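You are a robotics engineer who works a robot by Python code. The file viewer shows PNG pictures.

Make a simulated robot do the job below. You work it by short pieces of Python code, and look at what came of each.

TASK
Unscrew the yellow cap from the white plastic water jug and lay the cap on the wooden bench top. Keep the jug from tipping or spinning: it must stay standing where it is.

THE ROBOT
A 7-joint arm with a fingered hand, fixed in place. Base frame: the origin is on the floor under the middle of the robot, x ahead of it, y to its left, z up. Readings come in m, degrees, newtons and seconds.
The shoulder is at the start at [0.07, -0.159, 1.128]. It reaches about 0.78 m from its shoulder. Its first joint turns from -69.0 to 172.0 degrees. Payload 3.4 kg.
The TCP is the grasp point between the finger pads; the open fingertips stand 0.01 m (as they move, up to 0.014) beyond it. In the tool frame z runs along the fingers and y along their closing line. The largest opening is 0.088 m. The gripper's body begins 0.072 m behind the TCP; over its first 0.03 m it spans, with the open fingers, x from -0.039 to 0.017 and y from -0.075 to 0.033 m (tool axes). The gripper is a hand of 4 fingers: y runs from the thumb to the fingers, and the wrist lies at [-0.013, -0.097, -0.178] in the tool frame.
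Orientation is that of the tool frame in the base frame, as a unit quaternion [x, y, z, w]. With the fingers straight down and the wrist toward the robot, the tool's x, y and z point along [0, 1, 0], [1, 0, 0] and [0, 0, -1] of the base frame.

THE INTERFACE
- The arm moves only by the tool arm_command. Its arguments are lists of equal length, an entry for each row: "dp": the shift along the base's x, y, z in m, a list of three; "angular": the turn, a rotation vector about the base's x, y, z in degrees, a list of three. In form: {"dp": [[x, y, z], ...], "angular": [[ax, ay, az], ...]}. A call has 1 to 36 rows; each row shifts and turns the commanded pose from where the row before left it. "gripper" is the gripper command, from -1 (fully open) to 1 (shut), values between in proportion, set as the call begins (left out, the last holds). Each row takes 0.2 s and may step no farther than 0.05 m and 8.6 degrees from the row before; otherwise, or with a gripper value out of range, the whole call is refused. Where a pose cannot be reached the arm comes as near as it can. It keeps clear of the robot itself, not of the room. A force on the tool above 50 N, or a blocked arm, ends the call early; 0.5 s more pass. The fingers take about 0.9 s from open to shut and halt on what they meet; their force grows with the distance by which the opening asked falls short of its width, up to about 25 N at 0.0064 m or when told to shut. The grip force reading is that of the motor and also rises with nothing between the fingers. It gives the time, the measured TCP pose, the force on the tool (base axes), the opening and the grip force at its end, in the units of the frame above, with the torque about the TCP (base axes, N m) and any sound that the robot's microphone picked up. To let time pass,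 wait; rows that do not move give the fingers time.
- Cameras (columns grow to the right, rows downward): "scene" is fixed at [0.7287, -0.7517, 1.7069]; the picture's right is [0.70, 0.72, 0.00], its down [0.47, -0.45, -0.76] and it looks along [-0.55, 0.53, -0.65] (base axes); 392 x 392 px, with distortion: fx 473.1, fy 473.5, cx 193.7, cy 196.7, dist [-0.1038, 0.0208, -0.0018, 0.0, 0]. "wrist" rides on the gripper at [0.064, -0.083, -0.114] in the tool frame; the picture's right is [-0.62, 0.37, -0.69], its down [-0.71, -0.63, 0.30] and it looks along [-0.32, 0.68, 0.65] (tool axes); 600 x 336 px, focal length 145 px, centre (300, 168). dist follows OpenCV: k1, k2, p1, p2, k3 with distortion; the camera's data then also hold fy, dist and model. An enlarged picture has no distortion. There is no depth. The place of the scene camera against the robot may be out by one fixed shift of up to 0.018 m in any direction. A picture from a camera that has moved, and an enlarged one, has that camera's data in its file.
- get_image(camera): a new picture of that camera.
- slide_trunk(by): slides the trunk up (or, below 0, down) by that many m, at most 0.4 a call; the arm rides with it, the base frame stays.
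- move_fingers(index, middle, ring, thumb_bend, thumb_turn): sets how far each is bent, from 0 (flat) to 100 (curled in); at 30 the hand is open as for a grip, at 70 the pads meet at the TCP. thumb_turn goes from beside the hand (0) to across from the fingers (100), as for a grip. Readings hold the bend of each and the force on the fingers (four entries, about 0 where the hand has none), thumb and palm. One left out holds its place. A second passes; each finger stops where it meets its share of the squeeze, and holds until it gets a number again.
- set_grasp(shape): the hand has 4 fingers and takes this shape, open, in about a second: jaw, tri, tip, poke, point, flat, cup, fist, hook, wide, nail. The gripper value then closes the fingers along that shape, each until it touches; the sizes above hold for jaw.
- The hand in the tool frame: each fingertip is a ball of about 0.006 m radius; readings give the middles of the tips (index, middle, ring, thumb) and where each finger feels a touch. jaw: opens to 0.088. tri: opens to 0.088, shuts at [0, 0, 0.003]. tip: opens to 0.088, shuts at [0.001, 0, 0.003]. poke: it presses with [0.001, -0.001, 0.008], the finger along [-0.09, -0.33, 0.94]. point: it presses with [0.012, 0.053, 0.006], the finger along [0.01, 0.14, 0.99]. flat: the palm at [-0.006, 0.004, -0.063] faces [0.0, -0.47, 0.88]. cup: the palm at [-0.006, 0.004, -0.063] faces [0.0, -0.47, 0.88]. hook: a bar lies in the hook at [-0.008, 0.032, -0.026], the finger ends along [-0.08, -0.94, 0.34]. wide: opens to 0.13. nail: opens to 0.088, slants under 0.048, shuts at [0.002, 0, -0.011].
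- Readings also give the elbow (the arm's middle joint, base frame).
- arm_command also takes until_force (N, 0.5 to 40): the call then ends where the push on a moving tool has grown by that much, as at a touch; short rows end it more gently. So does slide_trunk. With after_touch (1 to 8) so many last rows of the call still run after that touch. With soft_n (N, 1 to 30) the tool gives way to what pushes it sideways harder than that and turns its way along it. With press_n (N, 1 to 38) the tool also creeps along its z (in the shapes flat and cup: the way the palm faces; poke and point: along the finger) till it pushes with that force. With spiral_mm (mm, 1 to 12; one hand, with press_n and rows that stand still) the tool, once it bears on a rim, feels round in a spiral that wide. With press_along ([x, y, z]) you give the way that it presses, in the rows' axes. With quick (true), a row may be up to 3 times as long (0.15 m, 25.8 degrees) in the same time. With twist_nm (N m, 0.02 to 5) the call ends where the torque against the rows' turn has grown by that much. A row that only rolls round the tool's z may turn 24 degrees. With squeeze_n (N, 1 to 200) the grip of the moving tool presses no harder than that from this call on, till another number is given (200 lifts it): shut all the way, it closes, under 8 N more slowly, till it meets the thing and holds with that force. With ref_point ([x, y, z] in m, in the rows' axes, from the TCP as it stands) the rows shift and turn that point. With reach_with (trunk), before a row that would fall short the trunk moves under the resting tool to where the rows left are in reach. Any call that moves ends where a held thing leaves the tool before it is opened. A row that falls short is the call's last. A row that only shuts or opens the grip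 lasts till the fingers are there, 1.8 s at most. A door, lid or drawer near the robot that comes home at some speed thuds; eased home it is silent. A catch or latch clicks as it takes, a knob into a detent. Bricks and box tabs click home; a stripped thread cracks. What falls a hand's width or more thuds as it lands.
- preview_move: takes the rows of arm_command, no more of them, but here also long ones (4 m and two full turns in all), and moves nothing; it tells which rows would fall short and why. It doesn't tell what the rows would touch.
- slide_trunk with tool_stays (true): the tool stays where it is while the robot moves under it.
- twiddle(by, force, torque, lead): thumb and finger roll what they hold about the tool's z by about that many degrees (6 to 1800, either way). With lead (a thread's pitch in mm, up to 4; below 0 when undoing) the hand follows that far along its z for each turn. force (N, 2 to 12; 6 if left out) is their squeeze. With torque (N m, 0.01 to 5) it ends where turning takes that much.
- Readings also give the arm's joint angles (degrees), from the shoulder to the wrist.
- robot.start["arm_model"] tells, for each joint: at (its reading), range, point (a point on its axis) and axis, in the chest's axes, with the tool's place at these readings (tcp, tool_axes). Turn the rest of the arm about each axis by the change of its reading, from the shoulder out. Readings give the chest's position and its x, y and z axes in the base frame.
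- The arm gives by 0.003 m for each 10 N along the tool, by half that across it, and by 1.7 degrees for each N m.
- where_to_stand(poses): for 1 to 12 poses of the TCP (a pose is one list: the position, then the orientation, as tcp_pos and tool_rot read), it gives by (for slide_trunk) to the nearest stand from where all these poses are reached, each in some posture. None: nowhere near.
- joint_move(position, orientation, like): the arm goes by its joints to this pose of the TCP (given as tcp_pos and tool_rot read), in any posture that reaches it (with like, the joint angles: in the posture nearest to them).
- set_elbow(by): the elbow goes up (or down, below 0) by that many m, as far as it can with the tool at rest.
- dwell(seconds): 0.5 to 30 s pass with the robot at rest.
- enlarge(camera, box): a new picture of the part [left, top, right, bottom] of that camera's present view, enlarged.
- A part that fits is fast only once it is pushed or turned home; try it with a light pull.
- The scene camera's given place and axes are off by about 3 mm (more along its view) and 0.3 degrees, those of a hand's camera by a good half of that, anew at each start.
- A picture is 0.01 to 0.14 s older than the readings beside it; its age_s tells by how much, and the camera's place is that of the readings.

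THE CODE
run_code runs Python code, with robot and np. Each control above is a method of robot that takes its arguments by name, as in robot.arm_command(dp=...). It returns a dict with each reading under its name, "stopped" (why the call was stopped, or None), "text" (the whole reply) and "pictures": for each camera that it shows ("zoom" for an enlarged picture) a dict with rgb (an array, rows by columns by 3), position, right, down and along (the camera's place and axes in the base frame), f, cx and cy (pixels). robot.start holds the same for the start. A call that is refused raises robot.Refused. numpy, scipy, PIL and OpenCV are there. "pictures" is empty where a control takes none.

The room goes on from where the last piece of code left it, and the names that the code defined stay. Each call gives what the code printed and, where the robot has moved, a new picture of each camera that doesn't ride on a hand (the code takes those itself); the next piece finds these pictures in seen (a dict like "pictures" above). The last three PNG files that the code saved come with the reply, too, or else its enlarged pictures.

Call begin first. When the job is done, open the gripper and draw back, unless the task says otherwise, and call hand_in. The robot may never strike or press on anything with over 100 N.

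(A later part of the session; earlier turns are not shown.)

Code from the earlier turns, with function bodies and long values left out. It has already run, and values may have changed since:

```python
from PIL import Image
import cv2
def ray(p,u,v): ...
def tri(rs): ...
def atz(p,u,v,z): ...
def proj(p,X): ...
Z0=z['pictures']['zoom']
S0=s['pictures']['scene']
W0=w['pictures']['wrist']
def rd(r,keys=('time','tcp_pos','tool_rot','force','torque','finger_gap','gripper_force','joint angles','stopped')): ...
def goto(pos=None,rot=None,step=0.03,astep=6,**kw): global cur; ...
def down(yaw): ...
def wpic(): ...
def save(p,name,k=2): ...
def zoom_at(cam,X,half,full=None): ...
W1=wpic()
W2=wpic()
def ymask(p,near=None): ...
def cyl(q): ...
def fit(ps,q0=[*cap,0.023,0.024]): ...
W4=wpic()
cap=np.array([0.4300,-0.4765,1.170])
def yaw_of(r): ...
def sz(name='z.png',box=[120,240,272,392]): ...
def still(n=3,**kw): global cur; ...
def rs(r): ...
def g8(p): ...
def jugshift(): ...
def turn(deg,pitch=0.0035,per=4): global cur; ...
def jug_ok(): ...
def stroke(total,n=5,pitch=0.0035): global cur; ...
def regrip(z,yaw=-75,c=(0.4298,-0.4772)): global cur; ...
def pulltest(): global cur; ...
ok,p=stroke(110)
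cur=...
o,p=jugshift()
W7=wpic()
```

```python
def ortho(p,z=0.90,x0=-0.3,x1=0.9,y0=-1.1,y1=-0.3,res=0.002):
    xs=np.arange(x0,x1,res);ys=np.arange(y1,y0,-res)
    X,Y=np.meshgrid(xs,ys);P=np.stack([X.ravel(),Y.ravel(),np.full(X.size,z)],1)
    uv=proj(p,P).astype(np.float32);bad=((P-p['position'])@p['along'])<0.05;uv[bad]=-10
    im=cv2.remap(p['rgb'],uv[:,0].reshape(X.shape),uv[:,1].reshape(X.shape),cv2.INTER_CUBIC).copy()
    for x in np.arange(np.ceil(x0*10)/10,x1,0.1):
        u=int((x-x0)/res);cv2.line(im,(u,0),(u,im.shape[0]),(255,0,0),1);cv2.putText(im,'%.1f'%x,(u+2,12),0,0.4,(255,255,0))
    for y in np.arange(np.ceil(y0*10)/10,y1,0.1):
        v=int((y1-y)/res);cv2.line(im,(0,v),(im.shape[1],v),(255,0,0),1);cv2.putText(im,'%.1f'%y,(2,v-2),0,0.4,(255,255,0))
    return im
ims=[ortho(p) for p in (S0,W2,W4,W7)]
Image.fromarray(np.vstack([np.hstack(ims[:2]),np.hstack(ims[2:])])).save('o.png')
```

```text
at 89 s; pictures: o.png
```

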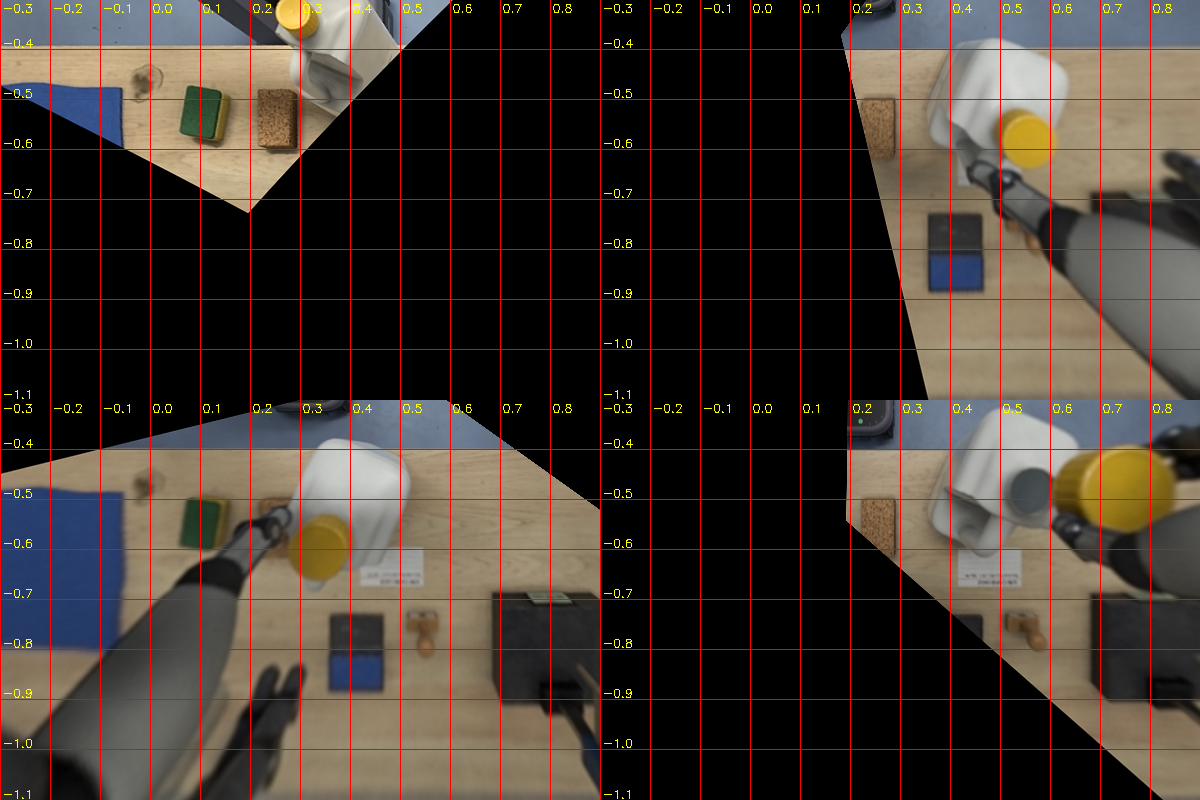

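```python
print('shelf',tri([ray(W0,893/2,292/2),ray(W1,868/2,243/2),ray(W2,908/2,215/2)]))
for yaw in (-45,-70,-90):
    print(yaw,robot.where_to_stand(poses=[[0.18,-0.66,z,*map(float,down(yaw).as_quat())] for z in (0.915,1.0,1.1,1.23)])['text'])
print(robot.preview_move(dp=[[0,0,0.01],[-0.25,-0.15,0],[0,-0.03,-0.15],[0,0,-0.175]],angular=[[0,0,-80],[0,0,-35],[0,0,0],[0,0,0]])['text'])
```

```text
shelf (array([ 1.21505998, -0.84693113,  1.50269968]), [0.0022178026293577266, 0.0014490419128280353, 0.0011164857293077587])
-45 by: 0.0
-70 by: 0.0
-90 by: 0.0
every row is in reach
fingertips at the last pose, as now bent (base frame): [[0.193, -0.682, 0.915], [0.179, -0.683, 0.915], [0.161, -0.659, 0.973], [0.177, -0.63, 0.915]]
at 89 s; pictures: scene
```

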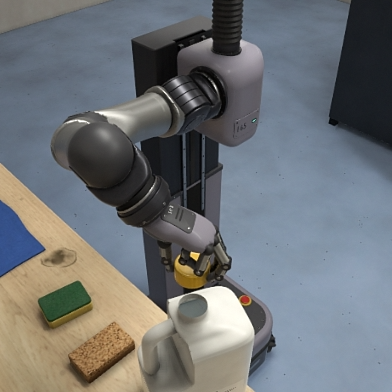

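```python
goto([0.40,-0.50,1.24],down(-45),astep=6,squeeze_n=12,gripper=1);rs(cur)
goto([0.19,-0.62,1.23],down(-80),step=0.02);still(3);rs(cur);print(cur['elbow'],cur['joint angles'])
W8=wpic();save(W8,'w.png');Image.fromarray(ortho(W8,res=0.0015)).save('o.png')
```

```text
t 91.9 p [0.4004, -0.5, 1.2412] yaw -44.7 F [0.4, 0.4, 0.6] T [0.01, -0.03, 0.0] gap 0.0397 gf 12.3 [5.4, 6.2, 0.0, 0.0, 11.5, 0.0] None []
t 96.5 p [0.1895, -0.6186, 1.2291] yaw -80.0 F [0.24, 0.26, -0.1] T [0.02, 0.0, -0.03] gap 0.0386 gf 12.2 [5.6, 5.9, 0.0, 0.0, 10.9, 0.1] None []
[-0.0031, -0.4304, 1.1844] [113.2, 109.9, 118.8, 94.6, -132.0, -115.5, 36.4]
at 97 s; pictures: scene, w.png, o.png
```

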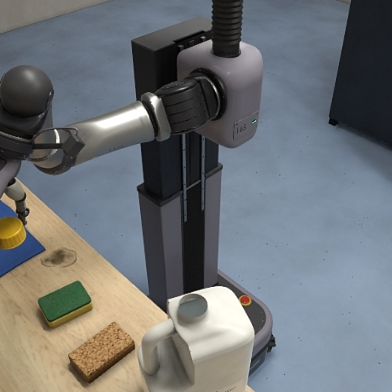

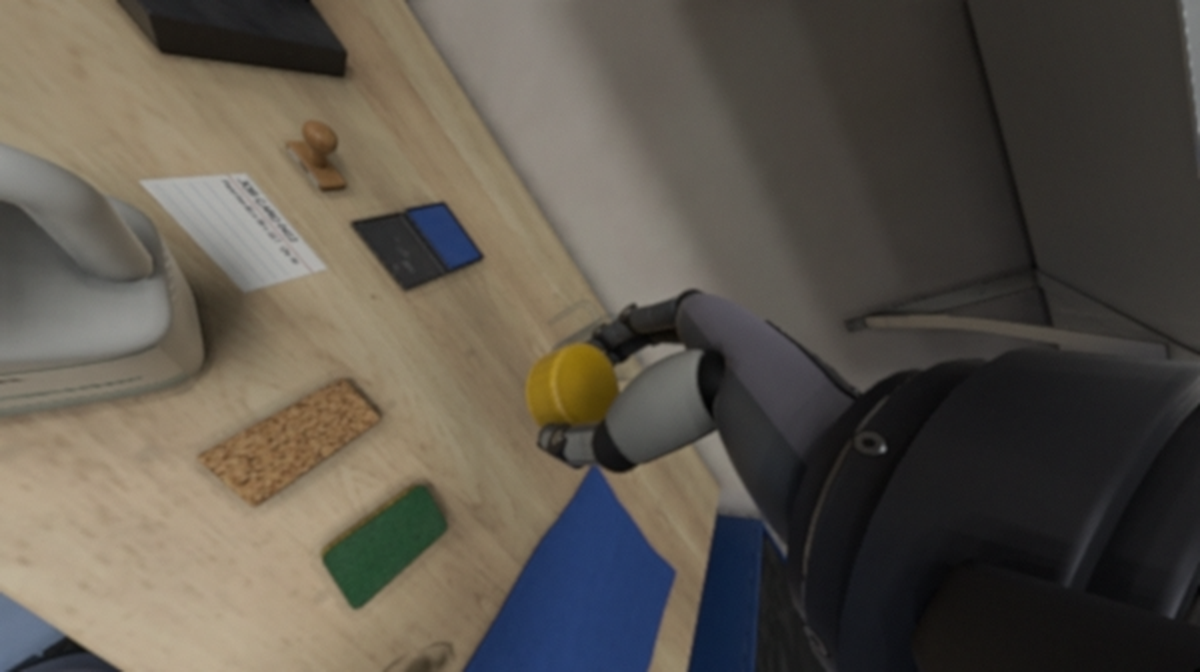

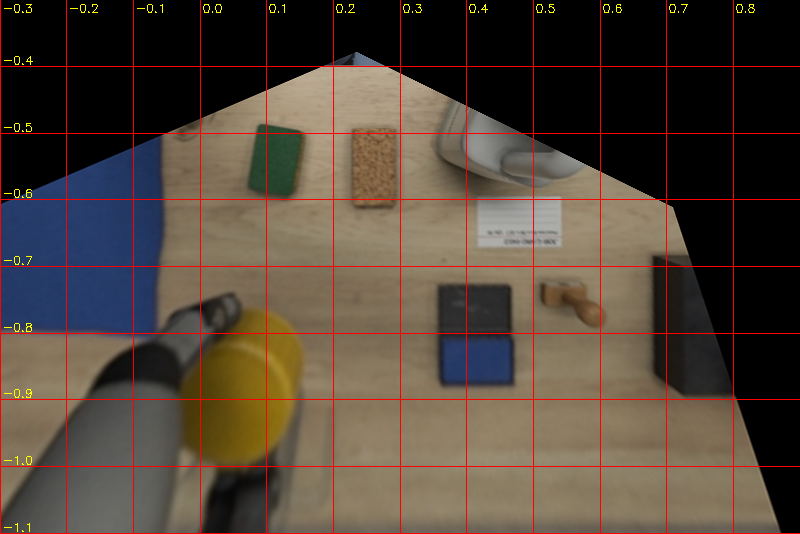

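```python
goto([0.18,-0.675,1.10],down(-80),step=0.02);rs(cur);print(cur['elbow'],cur['joint angles'])
goto([0.18,-0.675,0.97],down(-80),step=0.015,until_force=5);still(3);rs(cur);print(cur['elbow'],cur['joint angles'],cur['tool_rot'])
W9=wpic();save(W9,'w.png');sz('z.png',[0,260,132,392]);
print(tri([ray(W8,404/2,289/2),ray(W2,528/2,586/2)]))
```

```text
t 98.7 p [0.1807, -0.6763, 1.0999] yaw -80.1 F [-0.4, 0.2, -0.7] T [0.01, 0.02, -0.01] gap 0.0383 gf 12.3 [5.6, 5.5, 0.1, 0.1, 10.9, 0.0] None []
[-0.0519, -0.4068, 1.1557] [113.0, 123.4, 96.5, 92.7, -128.1, -88.3, 40.1]
t 105.0 p [0.1805, -0.6755, 0.971] yaw -80.1 F [0.23, 0.07, 0.17] T [0.0, -0.03, 0.01] gap 0.0394 gf 12.2 [6.0, 6.8, 0.0, 0.0, 12.1, 0.1] None []
[-0.0727, -0.3895, 1.1284] [115.3, 130.4, 74.8, 94.2, -133.0, -69.8, 48.9] [0.996, 0.086, 0.001, 0.001]
(array([ 0.35515179, -0.72295258,  0.9110436 ]), [0.0006149476003373427, 0.0006149476003373657])
at 105 s; pictures: scene, w.png, z.png
```

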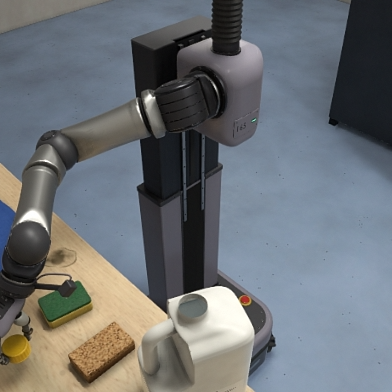

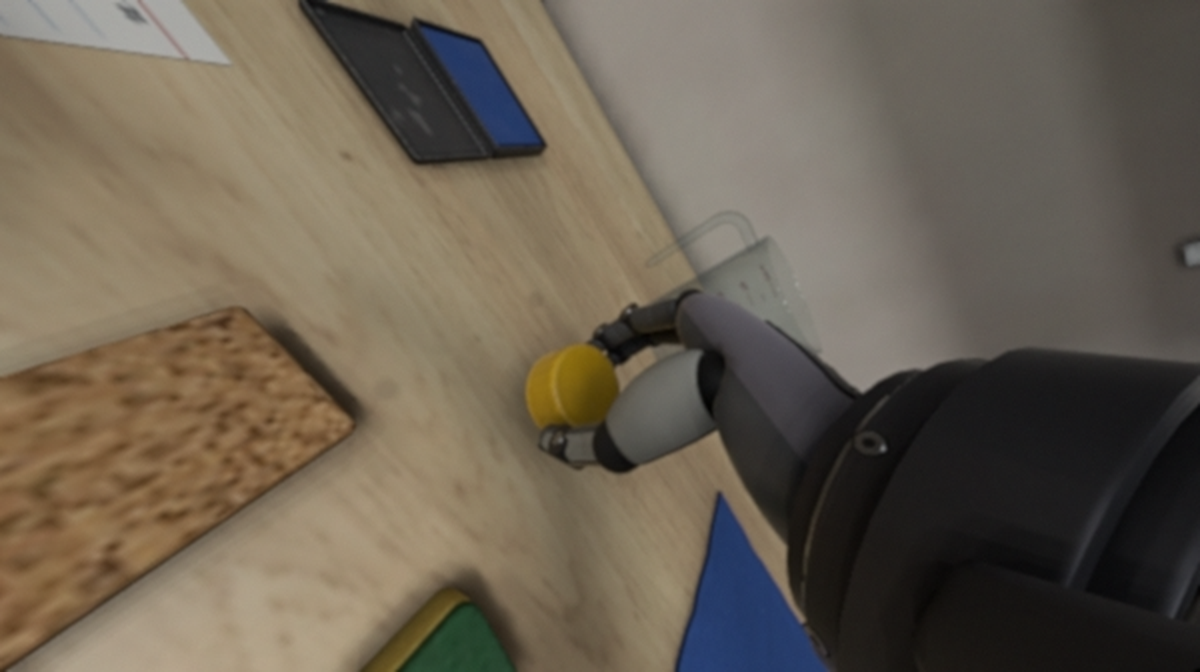

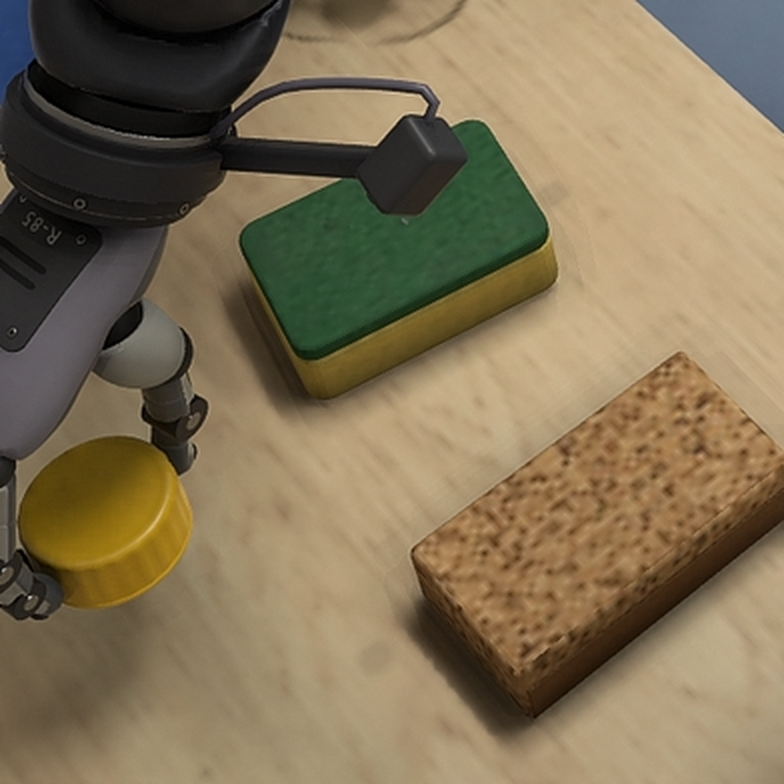

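```python
cur=robot.arm_command(dp=[[0,0,-0.005]]*6+[[0,0,-0.002]]*22,angular=[[0,0,0]]*28,until_force=2.5);rs(cur)
cur=robot.dwell(seconds=0.6);print(cur['text'])
sz('z.png',[0,300,92,392]);save(zoom_at('wrist',np.array(cur['tcp_pos']),50),'zw.png')
```

```text
t 110.2 p [0.1783, -0.6753, 0.9118] yaw -80.2 F [-0.4, 0.2, 1.0] T [0.02, -0.02, -0.01] gap 0.0393 gf 11.6 [5.7, 5.9, 0.1, 0.0, 11.4, 0.1] stopped in row 23: the force on the tool changed by as much as was asked; the commanded pose now lies on the row's line, as far along as the tool got []
time: 110.8
tcp_pos: [0.1783, -0.6753, 0.9118]
tool_rot: [0.996, 0.085, 0.002, -0.001]
force: [-0.3, -0.1, 0.6]
mean force: [0.15, 0.23, 0.4]
torque: [0.01, -0.01, -0.03]
finger_gap: 0.0393
gripper_force: 11.4
shape: tri
bend: [52.0, 53.0, 100.0, 53.0, 100.0]
finger forces: [5.7, 5.8, 0.1, 0.1, 11.2, 0.1]
fingertips: [[0.0067, 0.026, 0.0025], [-0.0064, 0.0247, 0.0028], [-0.0208, -0.0031, -0.0542], [0.0002, -0.0287, 0.0027]]
touch: [[0.0065, 0.022, 0.0024], [-0.0056, 0.02, 0.0027], -, [-0.0007, -0.0245, 0.0015]]
joint angles: [118.7, 131.2, 64.2, 90.4, -136.9, -61.5, 52.2]
elbow: [-0.065, -0.3883, 1.1178]
trunk travel left (down, up): [-0.829, 0.011]
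chest position: [-0.0003, -0.0023, 1.2051]
chest axes: [[1.0, 0.0, 0.0007], [0.0, 1.0, 0.002], [-0.0007, -0.002, 1.0]]
at 111 s; pictures: scene, z.png, zw.png
```

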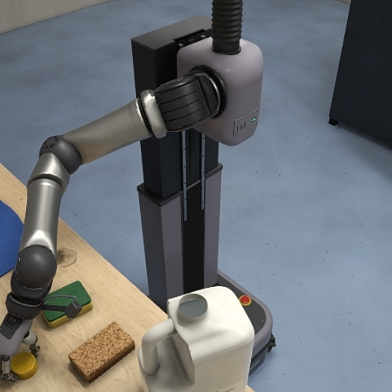

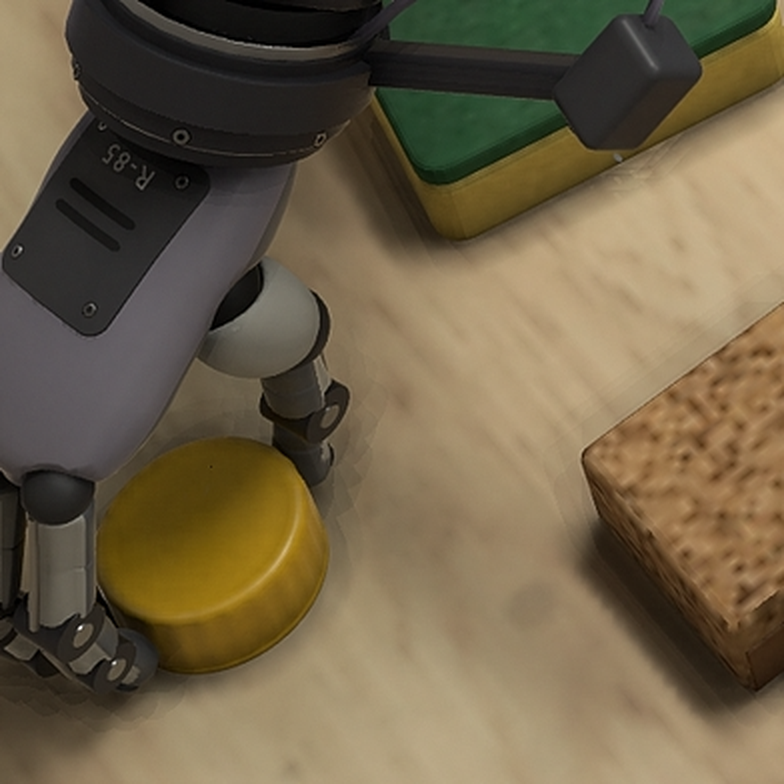

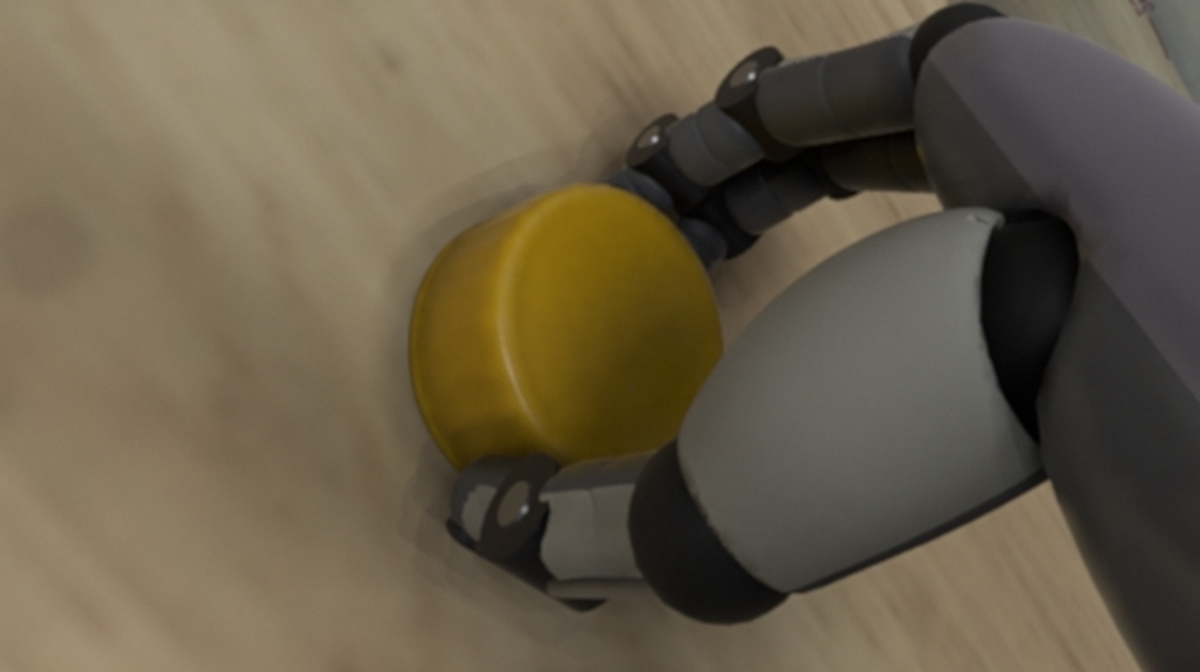

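```python
still(5,gripper=-0.55);rs(cur)
cur=robot.arm_command(dp=[[0,0,0.005]]*4+[[0,0,0.02]]*5,angular=[[0,0,0]]*9);rs(cur)
goto([0.20,-0.60,1.15],down(-70),step=0.025,gripper=-1);still(3);rs(cur)
WF=wpic();save(WF,'w.png')
o,p=jugshift();print(o)
Image.fromarray(np.hstack([Z0['rgb'],robot.enlarge(camera='scene',box=[120,260,272,392])['pictures']['zoom']['rgb']])).resize((1372,686),Image.LANCZOS).save('cmp.png')
sz('z.png',[0,240,152,392]);
```

```text
t 112.7 p [0.1783, -0.6754, 0.9116] yaw -80.2 F [-0.08, 0.06, 0.3] T [0.01, -0.02, -0.01] gap 0.0687 gf 0.0 [0.1, 0.0, 0.0, 0.0, 0.1, 0.0] None []
t 115.0 p [0.1795, -0.6753, 1.0324] yaw -80.1 F [0.0, 0.1, 0.7] T [0.01, -0.01, -0.02] gap 0.0686 gf 0.1 [0.1, 0.0, 0.1, 0.0, 0.1, 0.0] None []
t 117.4 p [0.2015, -0.5998, 1.1482] yaw -70.2 F [0.25, -0.08, 0.19] T [0.05, -0.01, 0.04] gap 0.0816 gf 0.1 [0.1, 0.0, 0.0, 0.0, 0.0, 0.1] None []
{'corner': (0, 0, 1.0), 'right': (0, 0, 1.0), 'label': (0, 0, 1.0)}
at 119 s; pictures: scene, w.png, cmp.png, z.png
```

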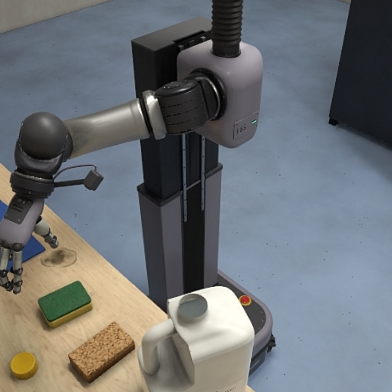

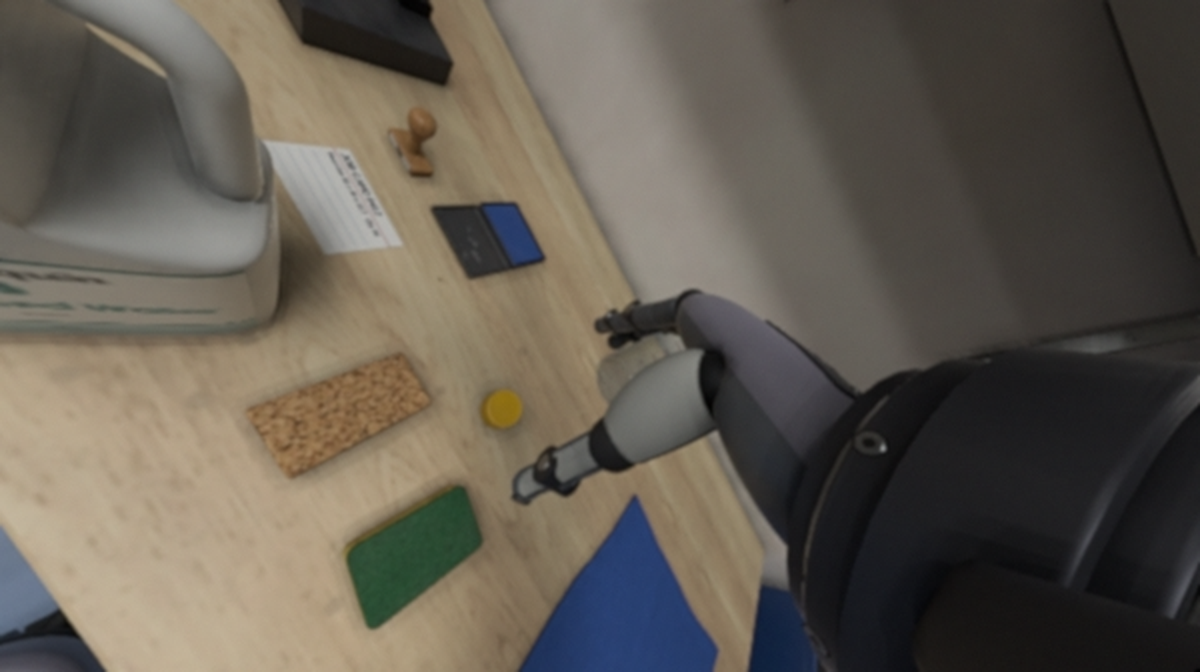

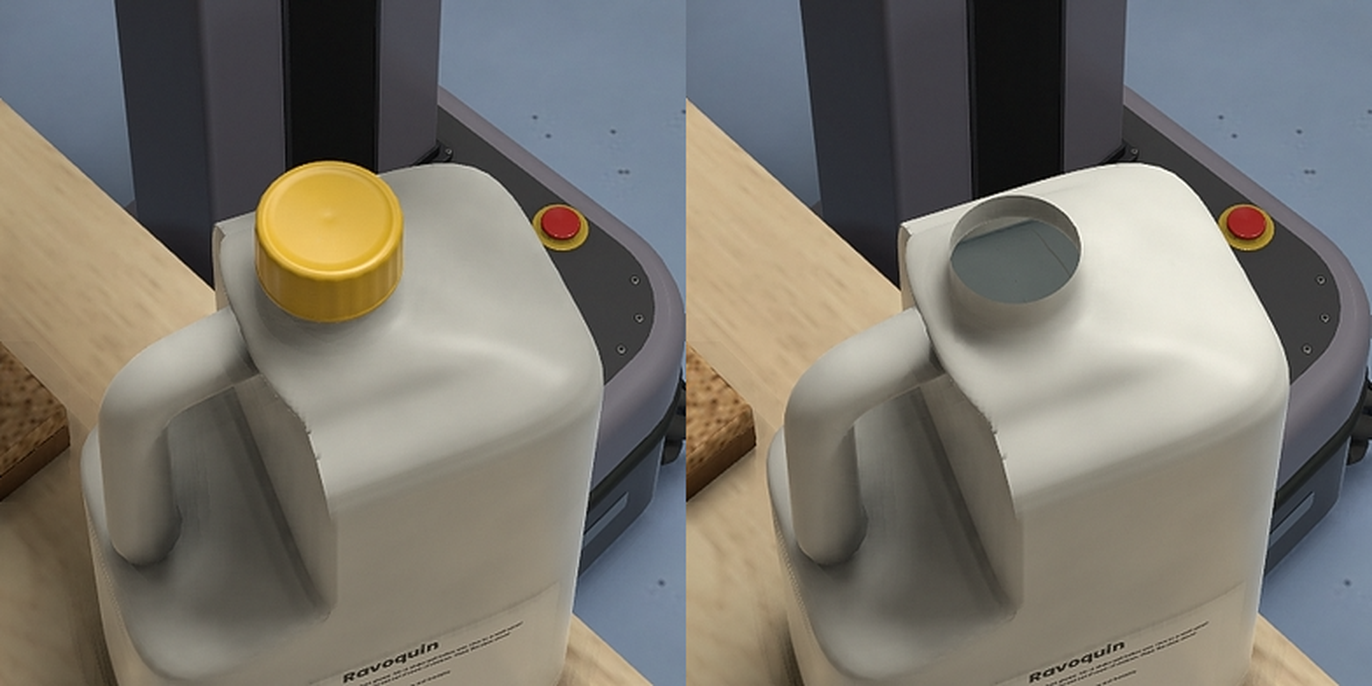

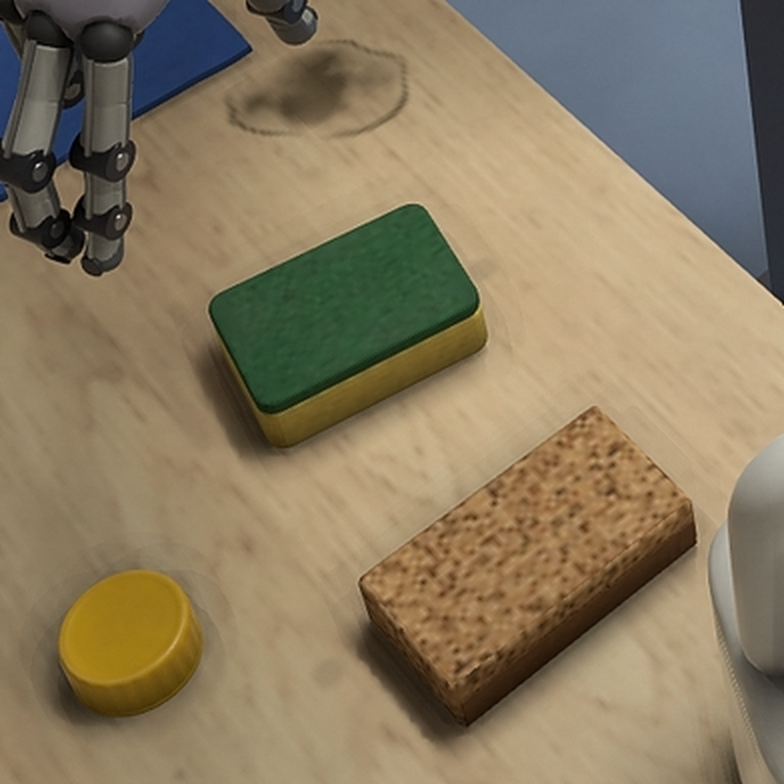

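Request:
hand_in()

```text
Handed in.
```

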